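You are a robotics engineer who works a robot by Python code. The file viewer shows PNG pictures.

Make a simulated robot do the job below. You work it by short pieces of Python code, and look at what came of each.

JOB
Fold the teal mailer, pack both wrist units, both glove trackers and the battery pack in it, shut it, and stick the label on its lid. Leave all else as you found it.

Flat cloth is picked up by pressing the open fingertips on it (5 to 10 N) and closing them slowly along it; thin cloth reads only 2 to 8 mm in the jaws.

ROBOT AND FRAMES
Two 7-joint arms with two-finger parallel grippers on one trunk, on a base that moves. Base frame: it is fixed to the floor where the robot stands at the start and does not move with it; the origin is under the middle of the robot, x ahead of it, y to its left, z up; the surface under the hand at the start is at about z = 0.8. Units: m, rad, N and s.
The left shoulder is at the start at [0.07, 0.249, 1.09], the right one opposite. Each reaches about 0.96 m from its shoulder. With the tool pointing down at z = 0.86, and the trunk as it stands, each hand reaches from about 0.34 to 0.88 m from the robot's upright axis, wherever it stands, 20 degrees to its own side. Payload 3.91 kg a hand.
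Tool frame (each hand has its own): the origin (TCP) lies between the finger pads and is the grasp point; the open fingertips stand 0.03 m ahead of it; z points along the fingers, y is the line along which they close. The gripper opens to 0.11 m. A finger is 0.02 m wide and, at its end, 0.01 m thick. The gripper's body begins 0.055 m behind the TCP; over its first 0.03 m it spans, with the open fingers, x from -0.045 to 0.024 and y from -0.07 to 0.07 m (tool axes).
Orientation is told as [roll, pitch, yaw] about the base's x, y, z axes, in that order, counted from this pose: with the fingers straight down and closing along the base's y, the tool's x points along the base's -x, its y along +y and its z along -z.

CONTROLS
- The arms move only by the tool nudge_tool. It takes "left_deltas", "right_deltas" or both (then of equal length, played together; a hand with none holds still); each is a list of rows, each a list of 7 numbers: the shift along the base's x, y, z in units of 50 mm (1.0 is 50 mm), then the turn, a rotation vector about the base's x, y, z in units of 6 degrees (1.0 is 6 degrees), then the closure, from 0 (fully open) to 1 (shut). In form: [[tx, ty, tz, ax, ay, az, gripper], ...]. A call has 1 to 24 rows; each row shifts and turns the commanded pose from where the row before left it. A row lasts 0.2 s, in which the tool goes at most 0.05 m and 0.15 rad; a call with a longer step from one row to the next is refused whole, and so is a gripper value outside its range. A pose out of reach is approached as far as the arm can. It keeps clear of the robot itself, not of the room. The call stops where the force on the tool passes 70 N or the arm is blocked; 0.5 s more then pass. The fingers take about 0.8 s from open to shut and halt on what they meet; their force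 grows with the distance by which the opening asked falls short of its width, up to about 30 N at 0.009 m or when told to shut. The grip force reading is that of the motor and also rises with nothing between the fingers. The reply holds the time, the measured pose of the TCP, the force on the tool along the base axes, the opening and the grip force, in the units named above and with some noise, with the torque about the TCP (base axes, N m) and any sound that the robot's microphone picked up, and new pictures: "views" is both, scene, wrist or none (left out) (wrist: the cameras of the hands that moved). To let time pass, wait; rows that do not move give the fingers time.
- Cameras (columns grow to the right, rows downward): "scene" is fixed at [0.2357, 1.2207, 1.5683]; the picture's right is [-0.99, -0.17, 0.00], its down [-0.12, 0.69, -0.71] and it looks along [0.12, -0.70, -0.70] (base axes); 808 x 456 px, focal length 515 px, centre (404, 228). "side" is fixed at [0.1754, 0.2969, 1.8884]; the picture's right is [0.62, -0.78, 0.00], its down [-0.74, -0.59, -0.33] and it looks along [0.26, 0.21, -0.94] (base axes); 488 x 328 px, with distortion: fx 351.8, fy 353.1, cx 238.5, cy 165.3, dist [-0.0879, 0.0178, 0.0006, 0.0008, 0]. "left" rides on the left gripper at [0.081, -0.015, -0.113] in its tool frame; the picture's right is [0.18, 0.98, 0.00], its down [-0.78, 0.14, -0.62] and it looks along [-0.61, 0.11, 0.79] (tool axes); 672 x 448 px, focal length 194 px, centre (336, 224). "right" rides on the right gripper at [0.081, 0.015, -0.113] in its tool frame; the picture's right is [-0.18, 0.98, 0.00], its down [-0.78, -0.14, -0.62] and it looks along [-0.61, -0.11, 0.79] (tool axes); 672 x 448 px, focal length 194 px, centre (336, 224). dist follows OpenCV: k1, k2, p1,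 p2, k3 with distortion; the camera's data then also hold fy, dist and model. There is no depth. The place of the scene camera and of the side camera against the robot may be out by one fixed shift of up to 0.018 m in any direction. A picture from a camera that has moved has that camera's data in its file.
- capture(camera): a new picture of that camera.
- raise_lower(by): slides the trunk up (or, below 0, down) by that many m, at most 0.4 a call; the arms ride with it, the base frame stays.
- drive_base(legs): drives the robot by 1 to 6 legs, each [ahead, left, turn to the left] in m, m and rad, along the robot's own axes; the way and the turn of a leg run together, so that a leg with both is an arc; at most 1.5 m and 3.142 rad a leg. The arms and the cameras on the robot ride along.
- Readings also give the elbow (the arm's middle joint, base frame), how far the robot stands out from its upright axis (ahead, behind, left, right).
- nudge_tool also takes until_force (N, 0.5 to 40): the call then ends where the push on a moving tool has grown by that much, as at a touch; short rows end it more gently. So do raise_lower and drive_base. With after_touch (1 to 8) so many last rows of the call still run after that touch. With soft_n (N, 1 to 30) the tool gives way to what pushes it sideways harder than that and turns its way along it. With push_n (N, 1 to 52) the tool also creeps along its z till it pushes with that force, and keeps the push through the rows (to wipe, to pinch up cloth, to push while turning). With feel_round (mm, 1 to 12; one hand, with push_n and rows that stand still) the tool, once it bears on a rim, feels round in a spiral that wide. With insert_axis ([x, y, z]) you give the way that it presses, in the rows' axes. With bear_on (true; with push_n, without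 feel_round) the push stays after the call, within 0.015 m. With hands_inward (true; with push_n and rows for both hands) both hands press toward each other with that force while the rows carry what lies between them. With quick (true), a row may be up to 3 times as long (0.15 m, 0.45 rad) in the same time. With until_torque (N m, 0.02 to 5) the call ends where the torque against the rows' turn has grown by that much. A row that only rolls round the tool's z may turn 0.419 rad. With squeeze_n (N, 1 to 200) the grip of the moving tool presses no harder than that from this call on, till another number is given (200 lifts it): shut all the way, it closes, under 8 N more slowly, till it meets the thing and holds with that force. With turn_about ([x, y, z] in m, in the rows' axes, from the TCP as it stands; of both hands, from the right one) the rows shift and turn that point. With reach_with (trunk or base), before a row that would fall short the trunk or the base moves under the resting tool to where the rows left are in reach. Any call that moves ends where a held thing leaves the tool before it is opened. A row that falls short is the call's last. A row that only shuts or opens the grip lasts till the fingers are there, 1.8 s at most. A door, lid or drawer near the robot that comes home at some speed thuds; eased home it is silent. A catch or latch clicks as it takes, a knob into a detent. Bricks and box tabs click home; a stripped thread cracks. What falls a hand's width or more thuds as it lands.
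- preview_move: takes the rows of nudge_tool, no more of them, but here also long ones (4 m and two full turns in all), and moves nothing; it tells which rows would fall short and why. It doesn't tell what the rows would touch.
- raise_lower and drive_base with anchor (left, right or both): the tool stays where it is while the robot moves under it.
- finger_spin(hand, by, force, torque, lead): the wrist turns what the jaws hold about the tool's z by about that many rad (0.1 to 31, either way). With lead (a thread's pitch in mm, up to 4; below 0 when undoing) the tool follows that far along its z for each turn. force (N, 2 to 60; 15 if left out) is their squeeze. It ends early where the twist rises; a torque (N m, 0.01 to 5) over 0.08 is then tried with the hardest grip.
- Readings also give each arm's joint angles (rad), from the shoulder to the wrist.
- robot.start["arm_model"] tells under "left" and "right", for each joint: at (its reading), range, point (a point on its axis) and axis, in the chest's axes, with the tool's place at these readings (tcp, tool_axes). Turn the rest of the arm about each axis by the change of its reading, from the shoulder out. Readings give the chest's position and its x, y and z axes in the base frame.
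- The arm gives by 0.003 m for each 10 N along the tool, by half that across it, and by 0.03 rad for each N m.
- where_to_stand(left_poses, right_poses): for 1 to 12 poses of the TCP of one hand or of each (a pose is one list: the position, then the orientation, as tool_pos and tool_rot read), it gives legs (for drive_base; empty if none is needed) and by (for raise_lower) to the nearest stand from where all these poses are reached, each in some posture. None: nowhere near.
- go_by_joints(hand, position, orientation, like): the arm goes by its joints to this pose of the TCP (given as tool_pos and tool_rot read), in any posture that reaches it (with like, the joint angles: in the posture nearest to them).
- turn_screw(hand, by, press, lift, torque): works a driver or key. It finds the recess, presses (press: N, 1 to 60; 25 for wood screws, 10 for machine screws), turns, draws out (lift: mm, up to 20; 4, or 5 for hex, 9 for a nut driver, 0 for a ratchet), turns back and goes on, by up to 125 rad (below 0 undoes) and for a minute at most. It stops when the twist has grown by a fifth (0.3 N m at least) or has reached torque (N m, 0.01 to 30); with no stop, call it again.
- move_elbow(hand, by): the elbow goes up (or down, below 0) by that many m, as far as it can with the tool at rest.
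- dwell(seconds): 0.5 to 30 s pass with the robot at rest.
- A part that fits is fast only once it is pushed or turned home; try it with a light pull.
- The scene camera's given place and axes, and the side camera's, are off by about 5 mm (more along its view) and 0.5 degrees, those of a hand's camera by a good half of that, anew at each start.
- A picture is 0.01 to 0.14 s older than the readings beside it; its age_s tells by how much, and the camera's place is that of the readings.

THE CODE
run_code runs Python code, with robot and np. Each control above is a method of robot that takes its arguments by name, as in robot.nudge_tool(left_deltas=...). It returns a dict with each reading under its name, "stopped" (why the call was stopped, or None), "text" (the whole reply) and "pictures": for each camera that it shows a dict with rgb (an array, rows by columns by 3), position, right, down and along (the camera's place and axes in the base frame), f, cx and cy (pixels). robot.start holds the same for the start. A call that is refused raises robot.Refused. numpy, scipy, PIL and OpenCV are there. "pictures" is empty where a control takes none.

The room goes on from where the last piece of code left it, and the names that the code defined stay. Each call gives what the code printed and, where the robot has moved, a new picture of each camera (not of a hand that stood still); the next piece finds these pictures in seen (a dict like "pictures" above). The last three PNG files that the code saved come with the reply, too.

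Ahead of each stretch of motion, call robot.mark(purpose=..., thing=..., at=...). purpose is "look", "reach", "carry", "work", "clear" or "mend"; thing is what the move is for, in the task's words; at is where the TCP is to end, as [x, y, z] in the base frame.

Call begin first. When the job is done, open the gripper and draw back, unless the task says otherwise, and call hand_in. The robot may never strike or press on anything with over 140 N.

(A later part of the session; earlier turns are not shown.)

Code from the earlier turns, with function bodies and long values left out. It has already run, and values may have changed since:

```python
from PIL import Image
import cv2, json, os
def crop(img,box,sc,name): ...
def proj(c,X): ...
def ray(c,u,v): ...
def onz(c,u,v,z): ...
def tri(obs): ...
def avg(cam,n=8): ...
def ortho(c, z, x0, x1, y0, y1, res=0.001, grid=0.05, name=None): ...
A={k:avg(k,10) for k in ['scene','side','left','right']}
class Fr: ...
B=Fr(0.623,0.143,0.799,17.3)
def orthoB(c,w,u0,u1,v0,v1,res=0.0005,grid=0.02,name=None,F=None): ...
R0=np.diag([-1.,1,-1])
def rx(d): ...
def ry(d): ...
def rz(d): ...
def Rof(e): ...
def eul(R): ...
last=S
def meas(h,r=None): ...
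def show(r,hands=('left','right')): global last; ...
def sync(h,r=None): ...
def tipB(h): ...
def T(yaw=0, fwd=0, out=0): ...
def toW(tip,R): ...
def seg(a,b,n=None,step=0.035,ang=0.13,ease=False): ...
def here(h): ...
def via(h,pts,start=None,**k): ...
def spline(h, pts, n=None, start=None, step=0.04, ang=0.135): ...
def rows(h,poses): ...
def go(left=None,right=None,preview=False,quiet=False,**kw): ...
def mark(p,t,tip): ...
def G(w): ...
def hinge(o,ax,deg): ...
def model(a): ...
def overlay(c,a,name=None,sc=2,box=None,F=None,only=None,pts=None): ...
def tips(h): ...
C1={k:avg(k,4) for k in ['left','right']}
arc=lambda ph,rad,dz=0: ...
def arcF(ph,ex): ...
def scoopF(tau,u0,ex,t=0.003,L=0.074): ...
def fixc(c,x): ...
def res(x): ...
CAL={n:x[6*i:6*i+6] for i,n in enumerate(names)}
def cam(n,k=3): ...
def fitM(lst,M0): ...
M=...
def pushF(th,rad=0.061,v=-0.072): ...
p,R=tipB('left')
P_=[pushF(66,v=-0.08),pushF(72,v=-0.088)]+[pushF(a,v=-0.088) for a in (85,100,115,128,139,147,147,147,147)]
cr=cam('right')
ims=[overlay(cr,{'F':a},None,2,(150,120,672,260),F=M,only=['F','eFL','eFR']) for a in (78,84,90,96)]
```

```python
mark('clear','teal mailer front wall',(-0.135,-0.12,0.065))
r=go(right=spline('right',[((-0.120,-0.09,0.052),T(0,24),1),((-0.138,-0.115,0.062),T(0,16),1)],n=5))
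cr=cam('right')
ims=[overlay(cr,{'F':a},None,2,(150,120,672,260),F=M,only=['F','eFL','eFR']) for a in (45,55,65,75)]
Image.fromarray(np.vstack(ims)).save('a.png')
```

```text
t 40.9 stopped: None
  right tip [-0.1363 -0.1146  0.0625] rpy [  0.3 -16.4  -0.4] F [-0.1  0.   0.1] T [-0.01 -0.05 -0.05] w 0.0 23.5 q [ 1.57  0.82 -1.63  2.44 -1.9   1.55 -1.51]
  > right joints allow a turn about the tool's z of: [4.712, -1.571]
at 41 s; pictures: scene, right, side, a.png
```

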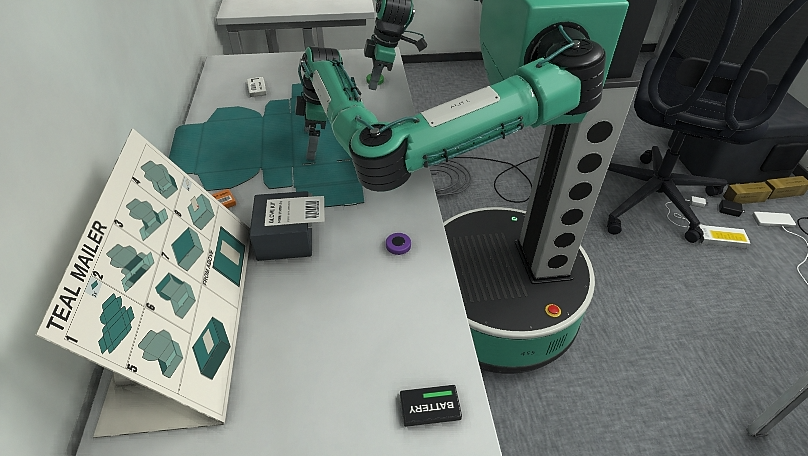

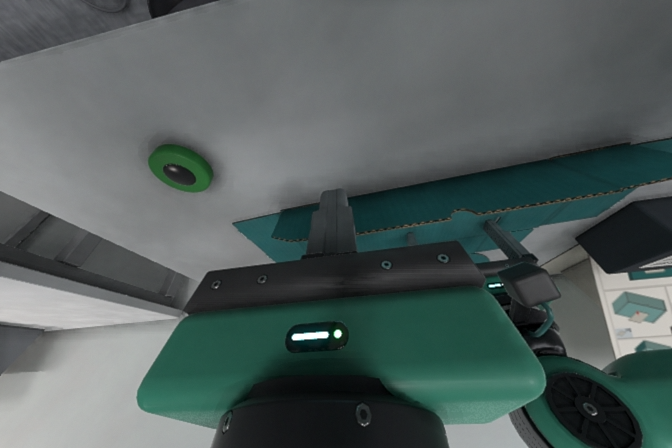

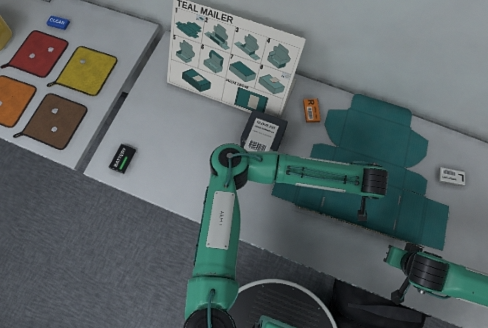

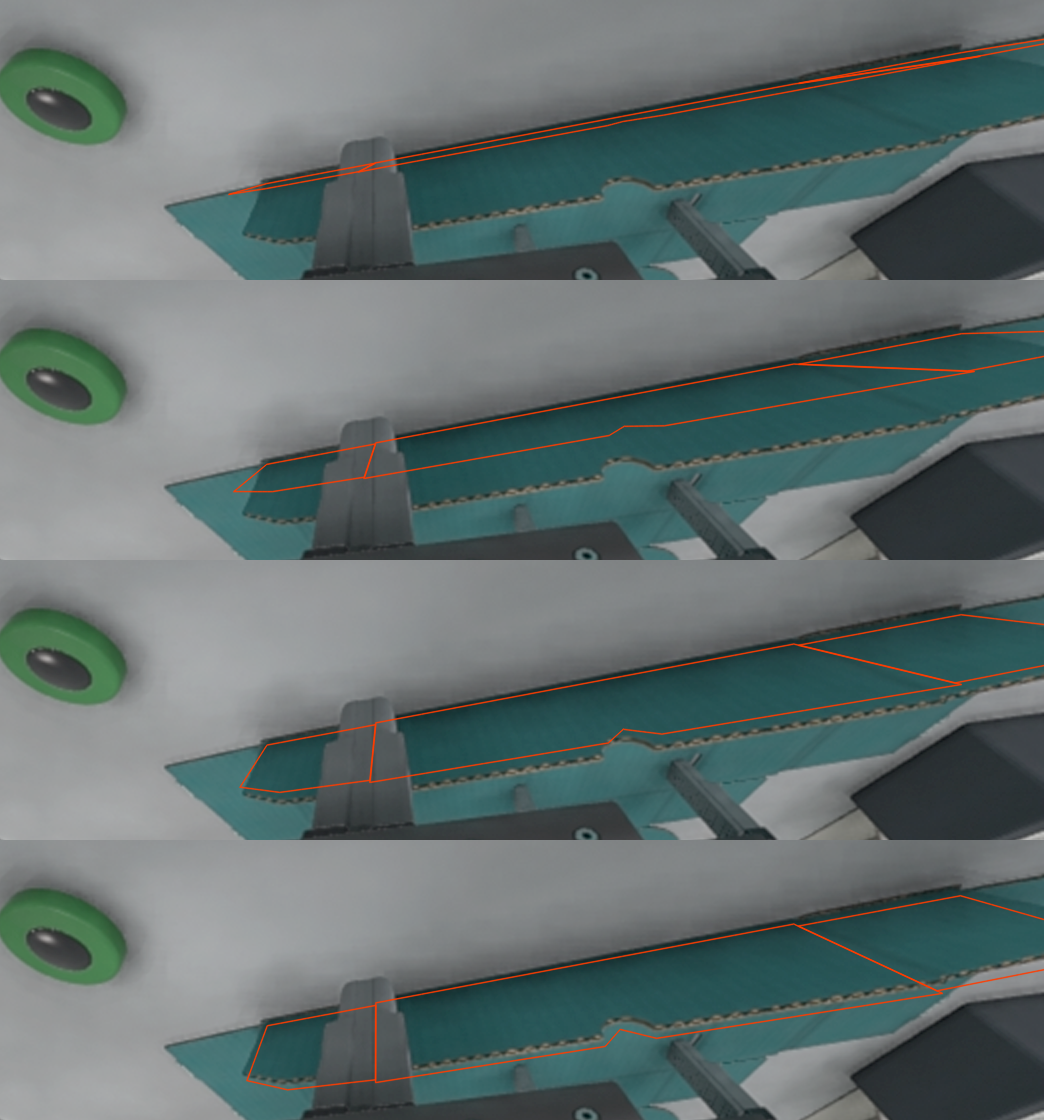

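```python
def mM(p,R,g):
    return (B.b(M.w(p)),B.R.T@M.R@R,g)
def inM(h):
    p,R=meas(h); return M.b(p+0.03*R[:,2]),M.R.T@R
cS=fixc(A['scene'],CAL['scene']); cR=fixc(A['right'],CAL['right']); cD=cam('side'); cL=fixc(C1['left'],CAL['left'])
for nm,o in {'label front right':[(cS,150+870/5,60+679/5),(cR,440+830/5,30+476/5)],'label back right':[(cS,150+586/5,60+697/5),(cR,440+728/5,30+821/5)],'label back left':[(cS,150+574/5,60+829/5),(cR,440+1040/5,30+720/5)]}.items():
    X,e=tri(o); print(nm,B.b(X),e)
print('label front left',B.b(onz(cS,150+873/5,60+806/5,X[2])))
def S_R(tau,psi=0,fw=0): return ry(-fw)@rz(psi)@rx(tau)@rz(-90)@R0
UF=0.246
goal=mM((UF,-0.199,0.008),S_R(0,0,3),1)
P_=spline('right',[((-0.11,-0.17,0.115),T(-12,8),1),((0.10,-0.20,0.10),T(-60,5),1),mM((UF-0.01,-0.199,0.04),S_R(0,0,3),1),goal])
print(len(P_)); go(right=P_,preview=True)
r=go(right=via('right',[((-0.11,-0.17,0.115),T(-12,8),1,1),(*goal,4),(*mM((UF,-0.188,0.006),S_R(20,0,3),1),2),(*mM((UF,-0.18,0.007),S_R(40,-6,3),1),2),(*mM((UF-0.005,-0.14,0.03),S_R(58,-15,0),1),2),(*mM((0.2,-0.135,0.09),S_R(60,-8,0),1),2),(*mM((0.09,-0.135,0.155),S_R(60,0,0),1),3),(*mM((0.0,-0.12,0.07),S_R(55,0,0),1),3)]),preview=True)
```

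```text
label front right [0.001  0.3285 0.0754] [array([0.4, 0.1]), array([-0.1,  0.7])]
label back right [0.1162 0.3274 0.077 ] [array([0.3, 0.2]), array([0. , 0.4])]
label back left [0.1167 0.4044 0.0764] [array([0.2, 0.1]), array([-0. ,  0.4])]
label front left [0.0021 0.4053 0.0764]
15
15 rows; every row is in reach
19 rows; every row is in reach
at 41 s; pictures: scene, side
```

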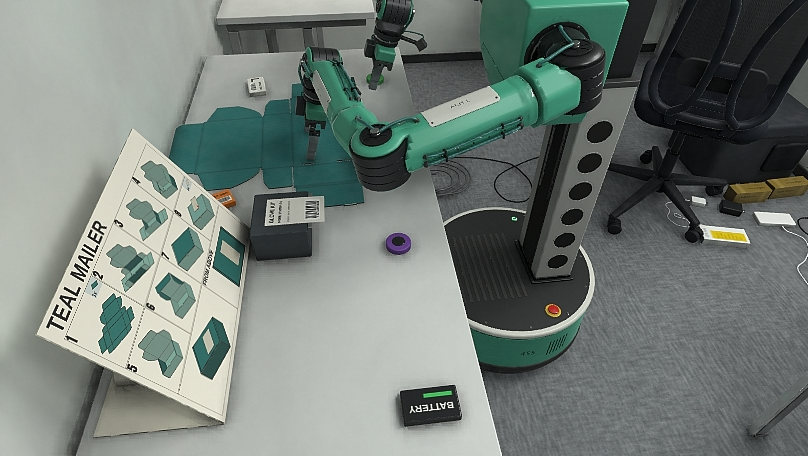

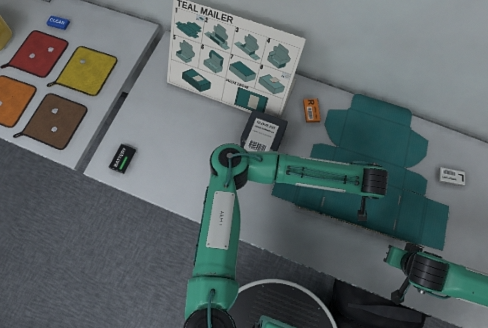

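```python
mark('reach','teal mailer lid',goal[0])
r=go(right=P_)
sync('right'); p,R=tipB('right')
r=go(right=via('right',[(p+[0,0,-0.014],R,1,4)]),until_force=2.5)
print(inM('right')[0])
p,R=tipB('right'); dv=B.R.T@M.R@np.array([0,1,0])
mark('work','teal mailer lid',p+0.008*dv)
r=go(right=via('right',[(p+0.016*dv+[0,0,-0.0003],R,1,6)]),until_force=5)
print(inM('right')[0])
overlay(cam('right'),{'F':70},'a.png',2,F=M,pts=None)
```

```text
t 44.4 stopped: None
  right tip [ 0.2597 -0.1848  0.0099] rpy [  2.9  -0.2 -87.9] F [ 0.3 -0.7 -0.2] T [ 0.02 -0.02 -0.02] w 0.0 23.2 q [ 1.5   0.3  -1.57  0.69 -1.62  1.46 -1.22]
  > right joints allow a turn about the tool's z of: [4.189, -1.745]
t 45.8 stopped: stopped in row 4 (right hand): the force on the tool changed by as much as was asked; the commanded pose now lies on the row's line, as far along as the tool got
  right tip [ 0.261  -0.1831  0.0009] rpy [  3.   -0.3 -87.8] F [ 0.7  0.4 -0.6] T [-0.02 -0.   -0.02] w 0.0 23.1 q [ 1.48  0.3  -1.57  0.67 -1.62  1.44 -1.23]
  > right joints allow a turn about the tool's z of: [4.189, -1.745]
  > stopped in row 4 (right hand): the force on the tool changed by as much as was asked; the commanded pose now lies on the row's line, as far along as the tool got
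[ 0.2482 -0.1962  0.0004]
t 47.6 stopped: stopped in row 6 (right hand): the force on the tool changed by as much as was asked; the commanded pose now lies on the row's line, as far along as the tool got
  right tip [ 0.2606 -0.1749  0.003 ] rpy [  3.   -0.4 -87.8] F [ 0.  -0.9 -0.5] T [-0.03 -0.01  0.  ] w 0.0 22.5 q [ 1.49  0.28 -1.58  0.68 -1.62  1.44 -1.21]
  > right joints allow a turn about the tool's z of: [4.189, -1.745]
  > stopped in row 6 (right hand): the force on the tool changed by as much as was asked; the commanded pose now lies on the row's line, as far along as the tool got
[ 0.2482 -0.188   0.0025]
at 48 s; pictures: scene, right, side, a.png
```

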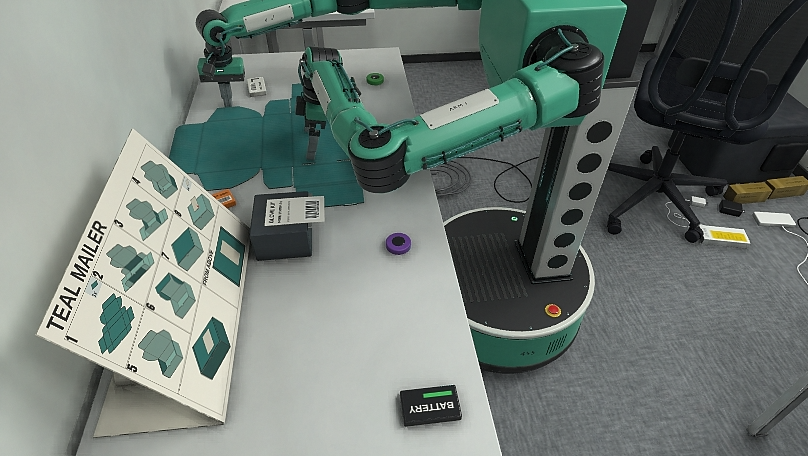

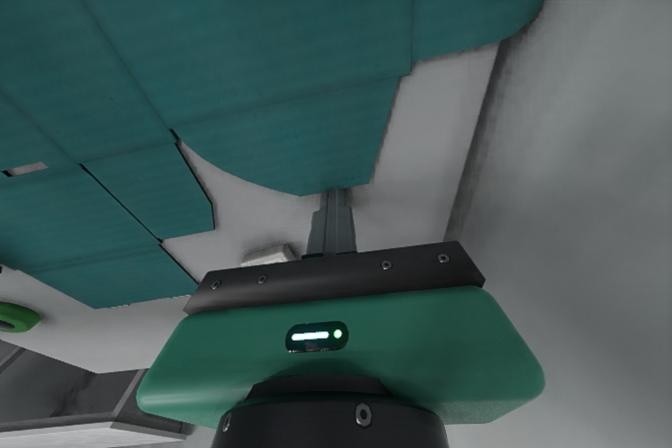

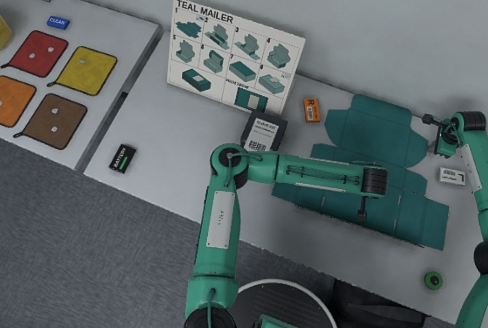

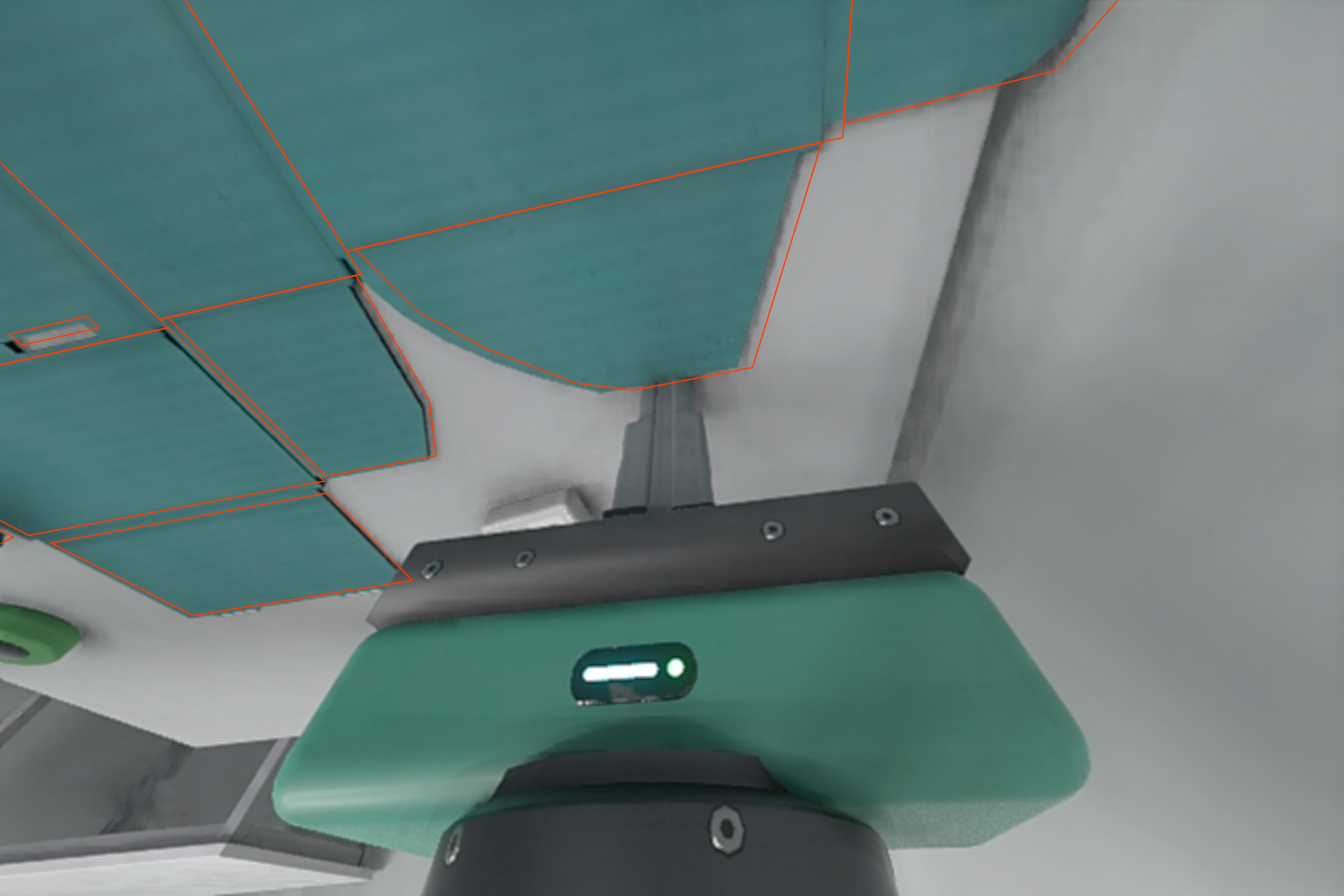

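```python
p,R=tipB('right')
P_=[(p+[0,0,-0.001],R,1),(p+[0,0,-0.0018],R,1),(p+[0,0,-0.0018]+0.0015*dv,R,1)]+[(p+[0,0,-0.0018]+0.003*dv,R,1)]*3
r=go(right=P_); show(r,('left',)); print(inM('right')[0])
```

```text
t 48.8 stopped: None
  right tip [ 0.2605 -0.175   0.0028] rpy [  3.2  -0.6 -87.8] F [ 1.3 -4.2  3.8] T [-0.12  0.01  0.  ] w 0.0 23.3 q [ 1.48  0.28 -1.58  0.68 -1.63  1.44 -1.21]
  > right joints allow a turn about the tool's z of: [4.189, -1.745]
t 48.8 stopped: None
  left tip [0.0388 0.0455 0.0062] rpy [  0.  -14.3   2.4] F [-16.6   9.   37.8] T [0.58 0.61 0.25] w 0.1101 0.0 q [ 1.38  0.32 -1.51  1.69  1.15 -1.56  1.41]
  > right joints allow a turn about the tool's z of: [4.189, -1.745]
[ 0.2481 -0.1881  0.0023]
at 49 s; pictures: scene, side
```

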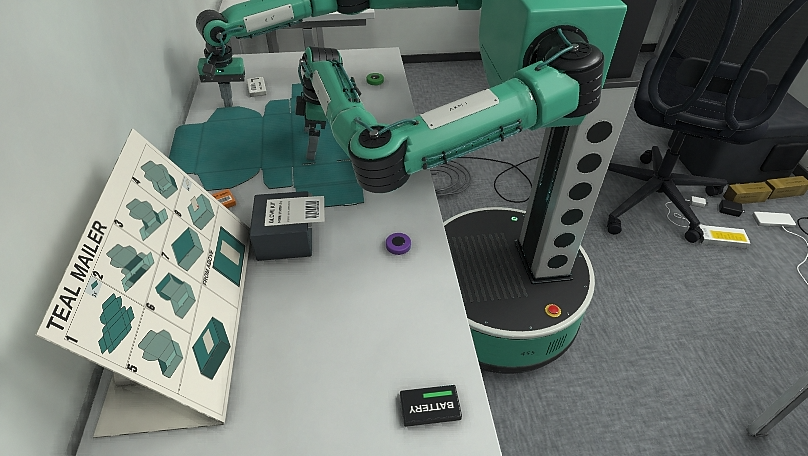

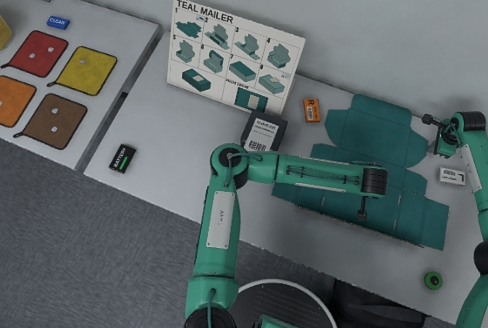

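```python
c=cam('right',6)
a=cv2.resize(c['rgb'][170:225,295:375],None,fx=10,fy=10,interpolation=cv2.INTER_CUBIC); b=cv2.resize(C1['right']['rgb'][170:225,295:375],None,fx=10,fy=10,interpolation=cv2.INTER_CUBIC)
Image.fromarray((255*(np.hstack([a,b])/255.)**0.6).astype(np.uint8)).save('a.png')
print(last['chest position'],last['chest axes'])
```

```text
[0.0768, 0.0179, 1.0825] [[0.9542, 0.2991, 0.0006], [-0.2991, 0.9542, -0.0003], [-0.0007, 0.0001, 1.0]]
at 49 s; pictures: a.png
```

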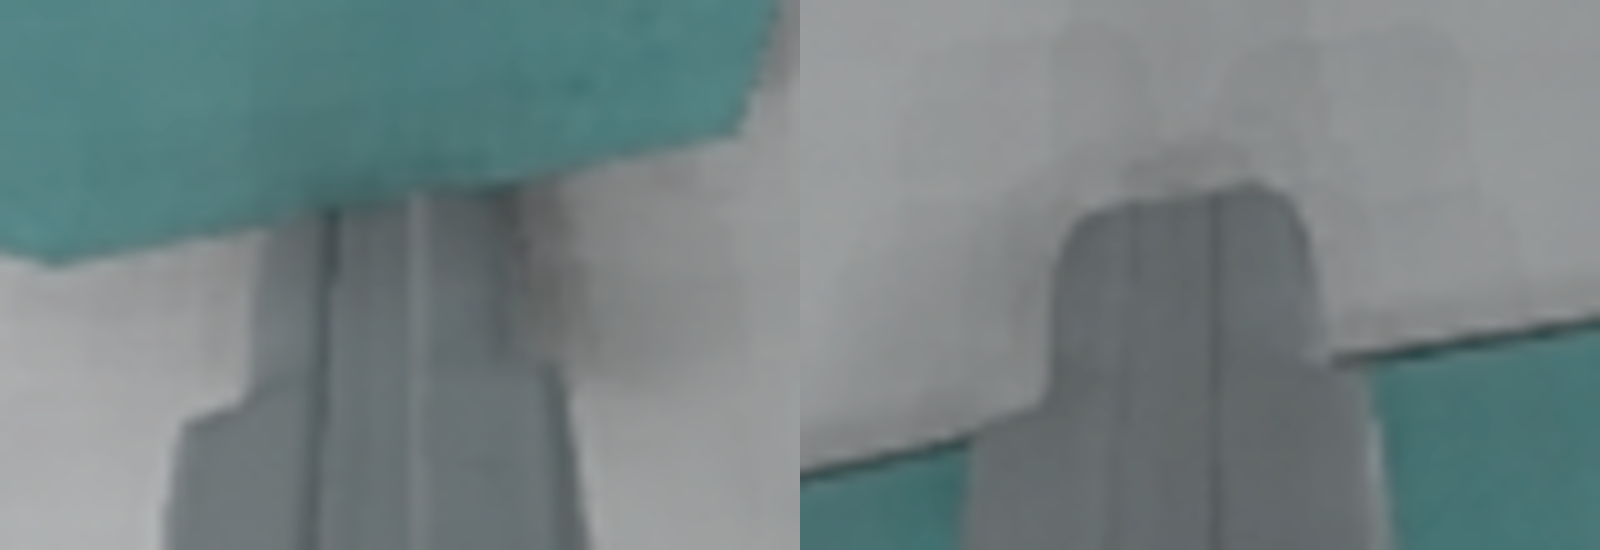

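```python
p0,R_=tipB('right'); p0M=M.b(B.w(p0)); print(p0M)
def scoop(tau,ex,L=0.068,t=0.003):
    # gives the tip's shift inward and upward for a tilt tau
    a=np.radians(tau); Cw=0.02*np.sin(a)+t*np.cos(a); ph=np.arcsin(max(0,Cw-t)/L)
    return 0.01+L*(1-np.cos(ph))+t*np.sin(ph)+ex-0.01*np.cos(a)+t*np.sin(a), 0.01*np.sin(a)
def sR(tau,ex,psi=0,dz=0):
    di,dw=scoop(tau,ex); return mM(p0M+[0,di,dw+dz],S_R(tau,psi,3),1)
r=go(right=[sR(0,0.001),sR(0,0.002),sR(0,0.002),sR(0,0.002)]); print(inM('right')[0])
if abs(inM('right')[0][1]+0.188)<0.0025:
    P_=[sR(a,0.002+a/40*0.002,0,0.0007*min(1,a/10)) for a in (3,8,14,20,27,34,40,40,40)]
    r=go(right=P_); show(r,('left',)); print(inM('right')[0])
overlay(cam('right'),{'F':70,'dR':10},'a.png',2,F=M)
```

```text
[ 0.2482 -0.185   0.0007]
t 49.7 stopped: None
  right tip [ 0.2605 -0.1749  0.0028] rpy [  3.   -0.7 -87.9] F [-0.2 -7.2  4.9] T [-0.18  0.02  0.04] w 0.0 23.3 q [ 1.49  0.28 -1.58  0.67 -1.63  1.44 -1.21]
  > right joints allow a turn about the tool's z of: [4.189, -1.745]
[ 0.2481 -0.188   0.0023]
t 51.6 stopped: None
  right tip [ 0.2602 -0.1613  0.0084] rpy [  4.4  40.1 -84.7] F [ 1.1 -1.3  1.6] T [-0.01 -0.05 -0.03] w 0.0 23.0 q [ 1.34  0.35 -1.21  0.47 -1.21  1.44 -1.6 ]
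  > right joints allow a turn about the tool's z of: [4.538, -1.396]
t 51.6 stopped: None
  left tip [0.0399 0.0445 0.0051] rpy [  0.  -14.3   2.4] F [-15.9   8.3  38.4] T [0.58 0.58 0.23] w 0.1101 0.1 q [ 1.38  0.32 -1.51  1.69  1.15 -1.56  1.41]
  > right joints allow a turn about the tool's z of: [4.538, -1.396]
[ 0.2484 -0.1744  0.0079]
at 52 s; pictures: scene, right, side, a.png
```

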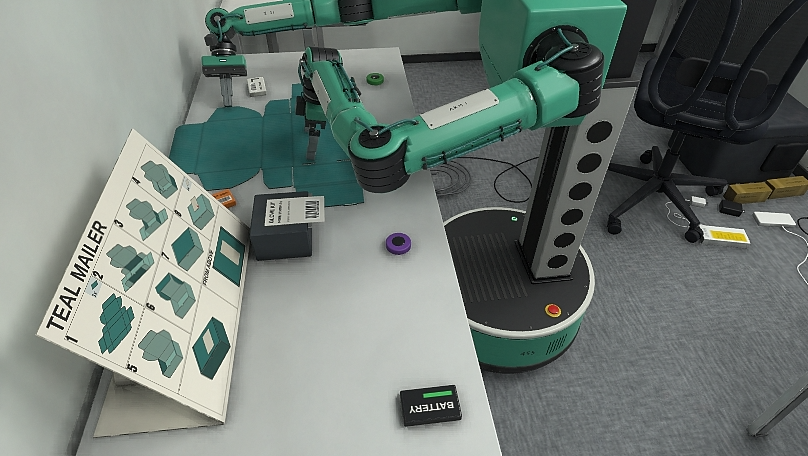

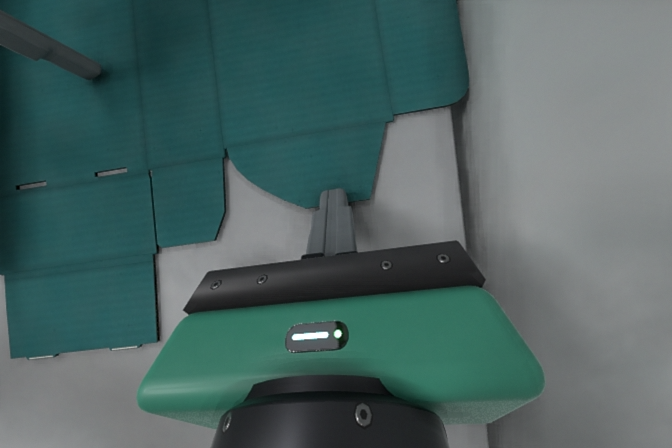

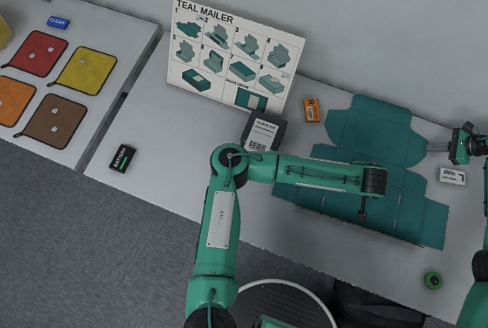

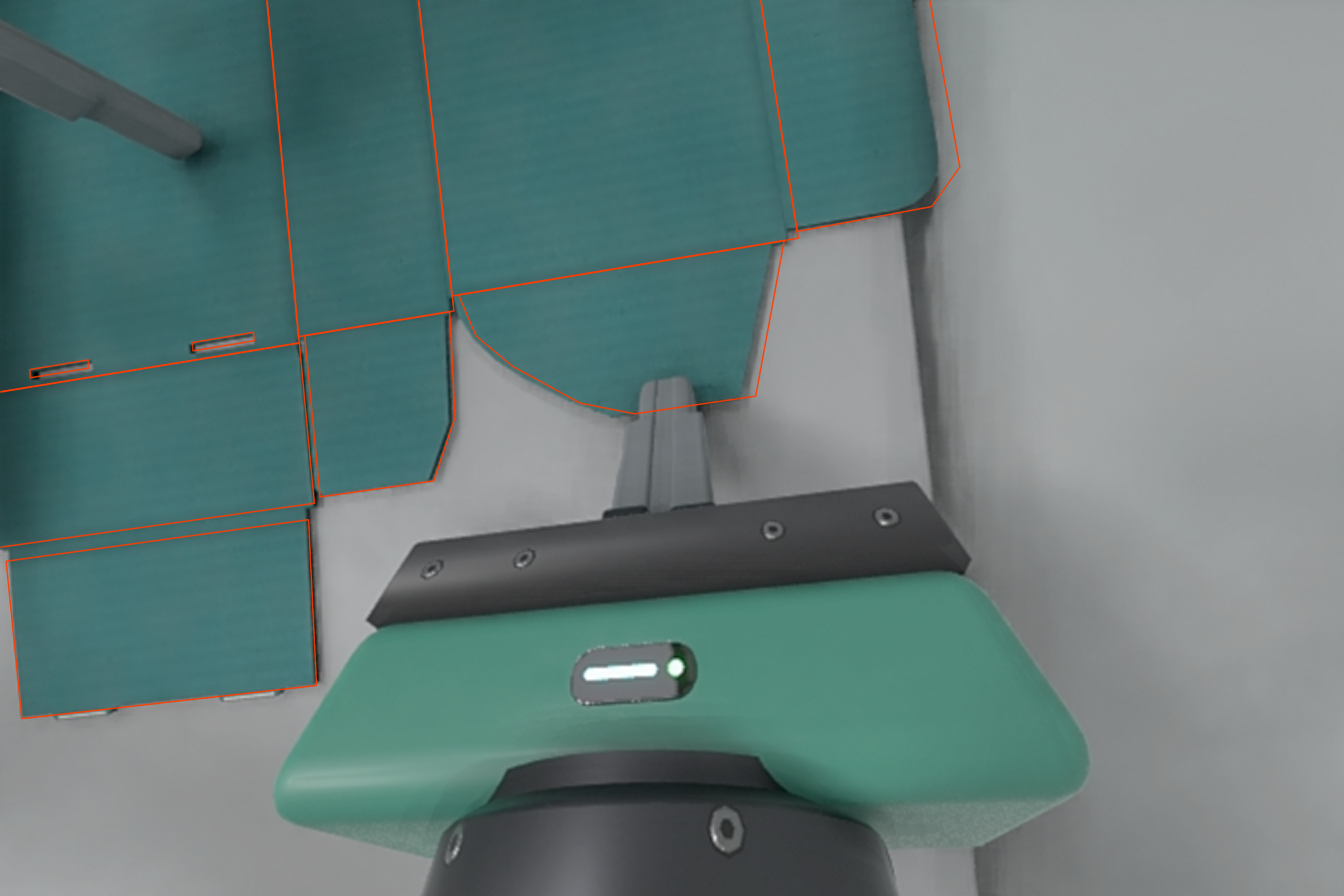

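```python
mark('mend','teal mailer lid',mM((0.246,-0.188,0),S_R(0),1)[0])
P_=spline('right',[mM((0.246,-0.186,0.014),S_R(28),1),mM((0.246,-0.198,0.008),S_R(6),1),mM((0.246,-0.199,0.003),S_R(0),1)])+[mM((0.246,-0.199,0.0),S_R(0),1)]+[mM((0.246,-0.199,-0.001),S_R(0),1)]*3
r=go(right=P_,preview=True)
if 'every row' in r['text']:
    r=go(right=P_); print(inM('right')[0])
```

```text
10 rows; every row is in reach
t 53.7 stopped: None
  right tip [ 0.2594 -0.1852  0.0017] rpy [  0.    0.  -87.8] F [-0.3  0.2  5.3] T [-0.02  0.02 -0.03] w 0.0 22.5 q [ 1.48  0.26 -1.57  0.58 -1.6   1.49 -1.28]
  > right joints allow a turn about the tool's z of: [4.189, -1.571]
[ 0.2465 -0.1982  0.0012]
at 54 s; pictures: scene, right, side
```

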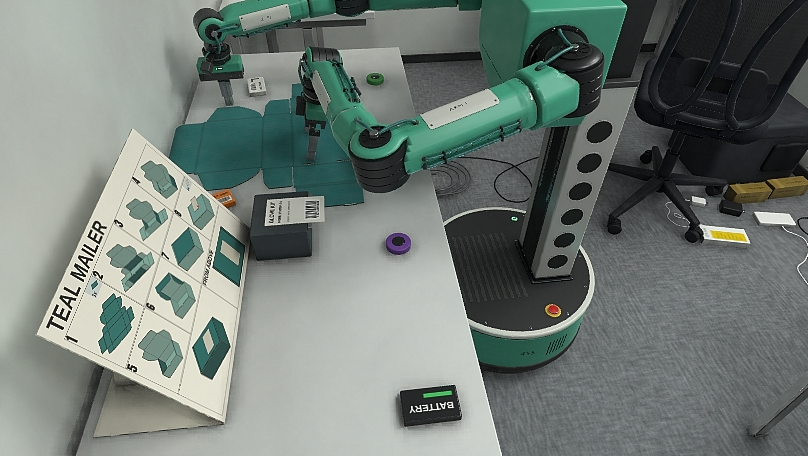

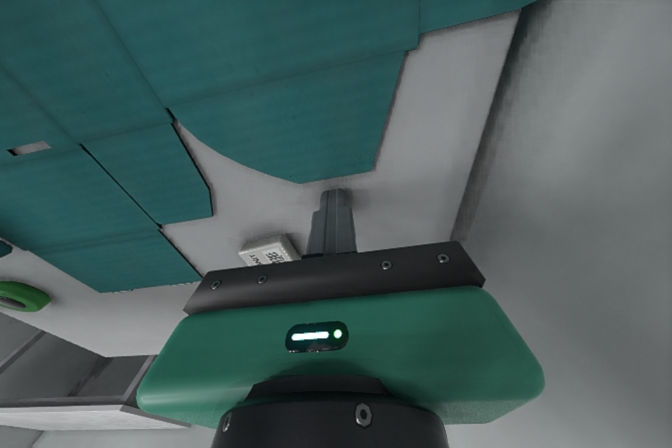

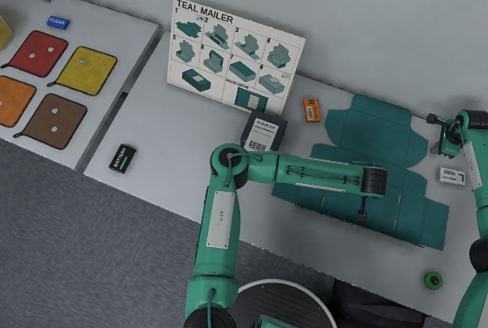

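```python
mark('work','teal mailer lid',mM((0.246,-0.184,0.003),S_R(0),1)[0])
p0M=np.array([0.246,-0.188,-0.0005])
def sR(tau,ex,psi=0,dz=0,fw=0):
    di,dw=scoop(tau,ex); return mM(p0M+[0,di,dw+dz],S_R(tau,psi,fw),1)
r=go(right=[sR(0,e) for e in (-0.006,-0.001,0.003,0.006,0.008,0.008,0.008)]); print(inM('right')[0])
c0=cam('right',3)
r=go(right=[sR(a,0.008,0,dz) for a,dz in ((3,0),(7,.0004),(12,.0008),(17,.0012),(17,.0012),(17,.0012))]); print(inM('right')[0]); show(r,('left',))
c=cam('right',3)
a=cv2.resize(c0['rgb'][160:225,295:375],None,fx=10,fy=10,interpolation=cv2.INTER_CUBIC); b=cv2.resize(c['rgb'][160:225,295:375],None,fx=10,fy=10,interpolation=cv2.INTER_CUBIC)
Image.fromarray((255*(np.hstack([a,b])/255.)**0.6).astype(np.uint8)).save('a.png')
```

```text
t 55.2 stopped: None
  right tip [ 0.2569 -0.1748  0.002 ] rpy [ -0.   -0.8 -87.8] F [ -2.4 -15.2   7.1] T [-0.3   0.06  0.03] w 0.0 23.1 q [ 1.48  0.23 -1.58  0.58 -1.61  1.49 -1.26]
  > right joints allow a turn about the tool's z of: [4.189, -1.745]
[ 0.2445 -0.1877  0.0015]
t 56.5 stopped: None
  right tip [ 0.2567 -0.1728  0.0047] rpy [ -0.1  16.3 -87.7] F [ -2.5 -13.3   5.8] T [-0.34  0.06  0.08] w 0.0 23.4 q [ 1.44  0.3  -1.43  0.55 -1.45  1.47 -1.39]
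  > right joints allow a turn about the tool's z of: [4.363, -1.571]
[ 0.2444 -0.1857  0.0042]
t 56.5 stopped: None
  left tip [0.04   0.0445 0.0051] rpy [  0.  -14.4   2.4] F [-14.9  11.2  37.7] T [0.53 0.58 0.22] w 0.1101 0.0 q [ 1.38  0.32 -1.51  1.69  1.15 -1.55  1.4 ]
  > right joints allow a turn about the tool's z of: [4.363, -1.571]
at 57 s; pictures: scene, right, side, a.png
```

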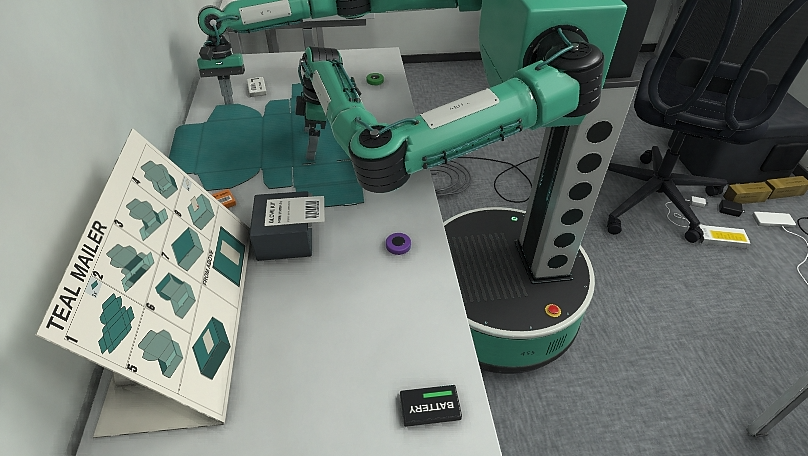

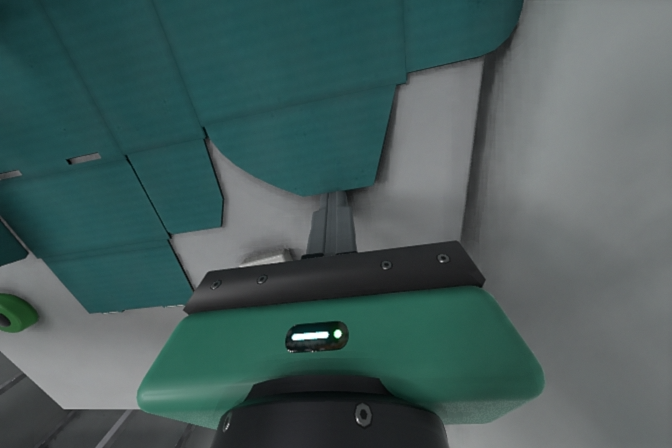

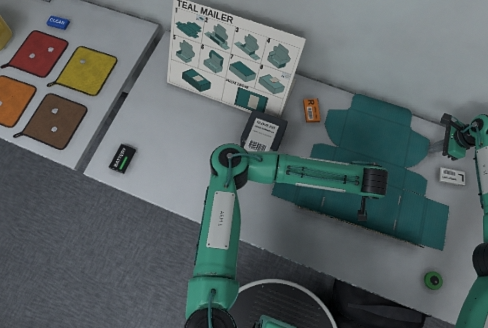

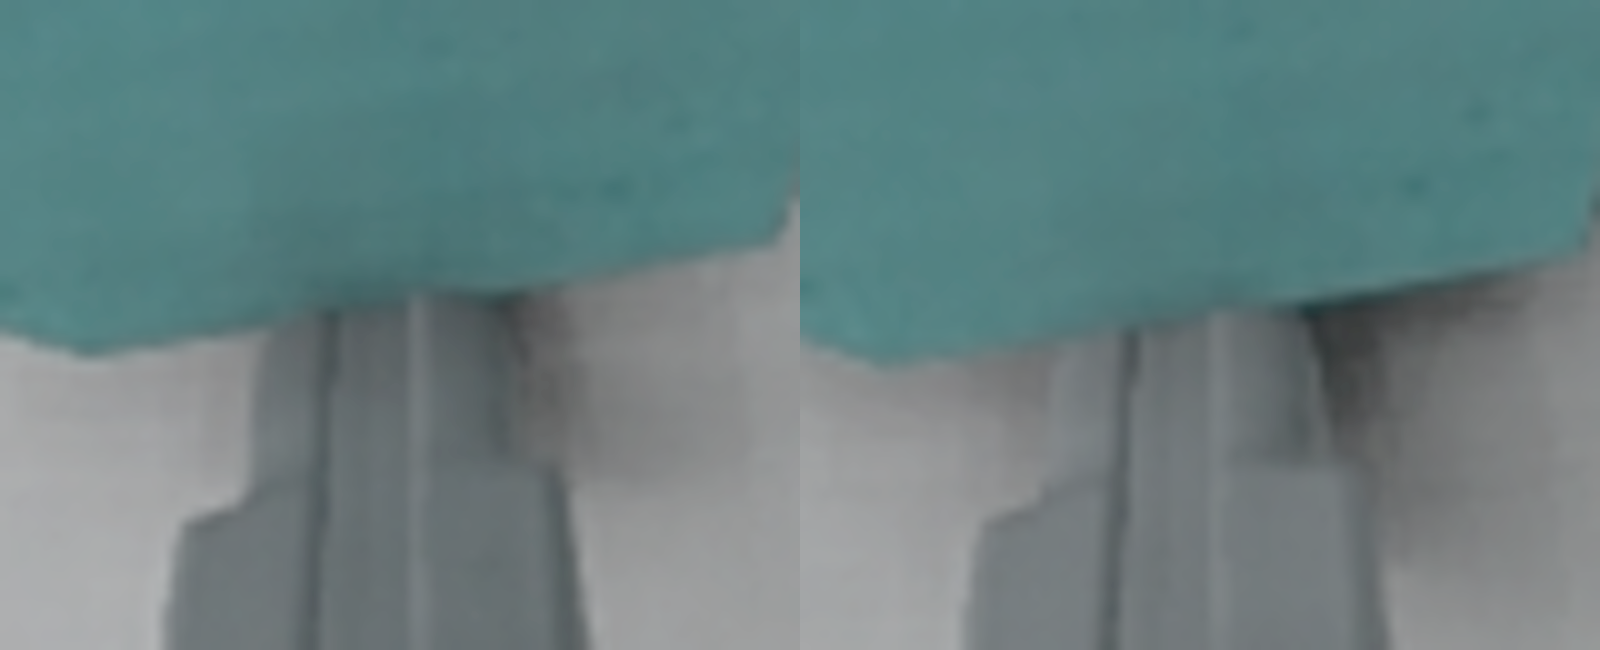

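```python
P_=[sR(a,0.008,ps,0.0014) for a,ps in ((23,-1),(29,-3),(35,-5),(40,-7))]
print(M.b(B.w(P_[-1][0])))
P_+=[mM(p,S_R(t,ps),1) for p,t,ps in (((0.246,-0.166,0.011),45,-9),((0.246,-0.160,0.016),50,-11),((0.246,-0.153,0.022),54,-13),((0.245,-0.150,0.032),57,-14),((0.244,-0.148,0.044),58,-14),((0.244,-0.148,0.044),58,-14),((0.244,-0.148,0.044),58,-14))]
r=go(right=P_,preview=True)
if 'every row' in r['text']:
    mark('work','teal mailer lid',P_[-1][0])
    r=go(right=P_); print(inM('right')[0]); show(r,('left',))
    overlay(cam('scene'),{'F':70,'B':8,'dR':25},'a.png',5,(160,30,440,230),F=M)
```

```text
[ 0.246  -0.1741  0.0073]
11 rows; every row is in reach
t 58.9 stopped: None
  right tip [ 0.2533 -0.136   0.0422] rpy [  -0.1   57.9 -101.6] F [-2.  -3.1 -2.1] T [-0.07  0.02  0.11] w 0.0 23.2 q [ 1.2   0.5  -1.06  0.81 -1.06  1.22 -1.33]
  > right joints allow a turn about the tool's z of: [4.538, -1.571]
[ 0.2426 -0.1488  0.0417]
t 58.9 stopped: None
  left tip [0.0401 0.0444 0.0057] rpy [  0.  -14.6   2.5] F [-11.5   7.4  37.9] T [0.58 0.47 0.25] w 0.1101 0.0 q [ 1.38  0.32 -1.51  1.69  1.14 -1.56  1.41]
  > right joints allow a turn about the tool's z of: [4.538, -1.571]
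at 59 s; pictures: scene, right, side, a.png
```

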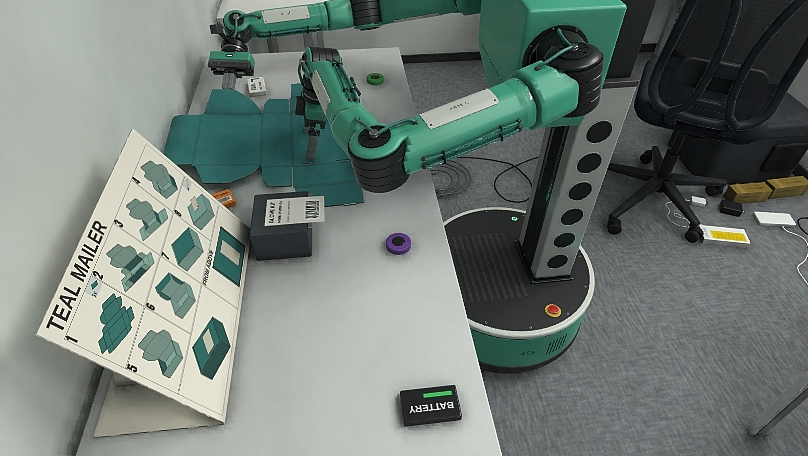

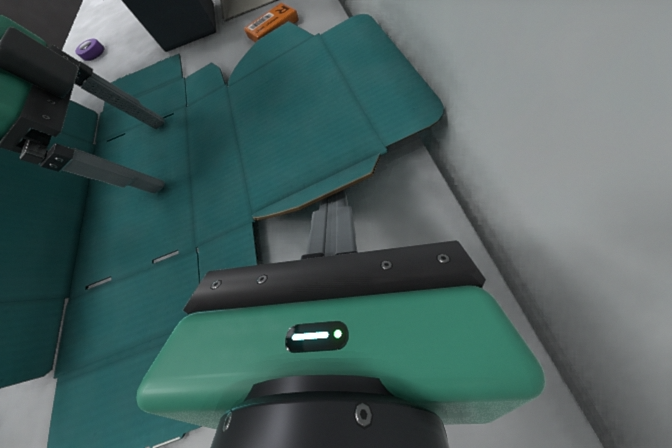

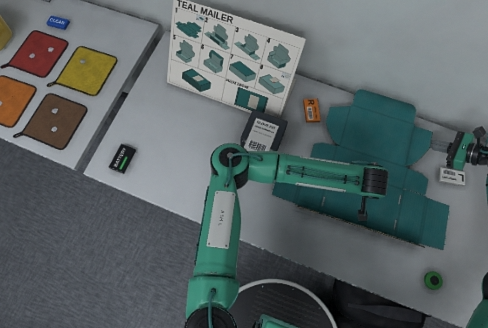

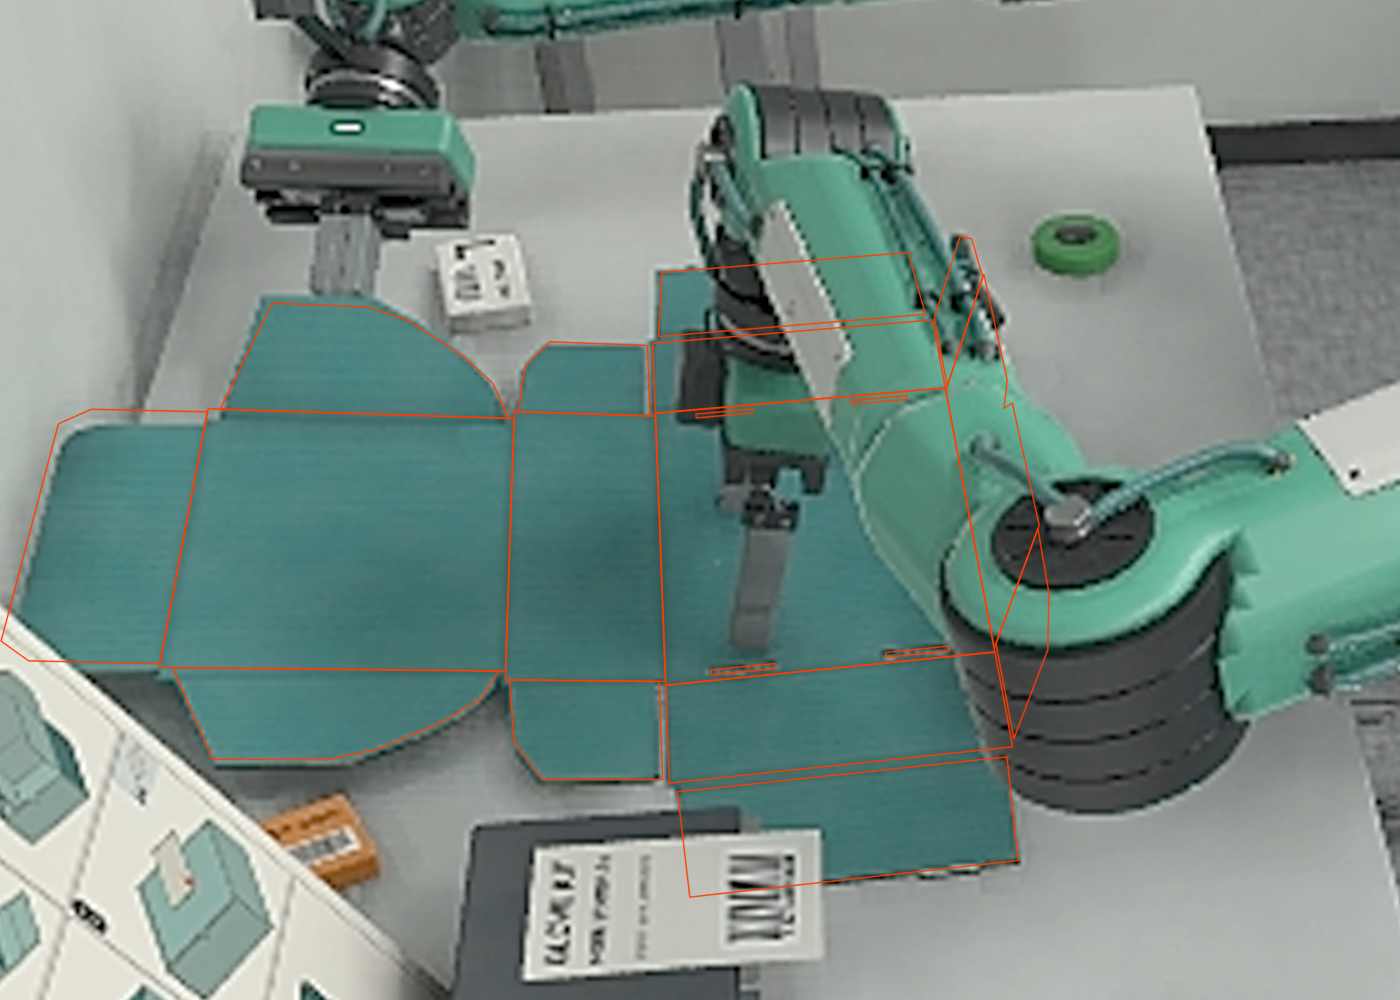

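```python
def swB(th,rad,v,tau=58,psi=0): 
    t=np.radians(th); return mM((0.08+rad*np.cos(t),v,0.0015+rad*np.sin(t)),S_R(tau,psi),1)
P_=[swB(a,rd,v,58,ps) for a,rd,v,ps in ((19,.169,-.147,-13),(25,.168,-.145,-11),(32,.166,-.143,-8),(39,.164,-.141,-5),(46,.162,-.139,-2),(46,.162,-.139,-2),(46,.162,-.139,-2))]
r=go(right=P_,preview=True)
if 'every row' in r['text']:
    mark('work','teal mailer back wall',swB(86,0.158,-0.137)[0])
    r=go(right=P_); print(inM('right')[0]); show(r,('left',))
    overlay(cam('scene'),{'F':70,'B':42,'lid':8,'dR':15},'a.png',5,(160,0,440,230),F=M)
```

```text
7 rows; every row is in reach
t 60.4 stopped: None
  right tip [ 0.2012 -0.1296  0.1158] rpy [  0.3  57.9 -89.5] F [ 1.8 -1.7 -0.9] T [-0.05 -0.06 -0.06] w 0.0 23.0 q [ 1.27  0.57 -1.04  0.97 -1.02  1.4  -1.29]
  > right joints allow a turn about the tool's z of: [4.538, -1.745]
[ 0.1909 -0.1401  0.1153]
t 60.4 stopped: None
  left tip [0.0398 0.0427 0.0063] rpy [ -0.  -14.7   2.7] F [-12.6   6.3  39.2] T [0.63 0.52 0.33] w 0.1101 0.0 q [ 1.38  0.32 -1.51  1.69  1.14 -1.56  1.41]
  > right joints allow a turn about the tool's z of: [4.538, -1.745]
at 61 s; pictures: scene, right, side, a.png
```

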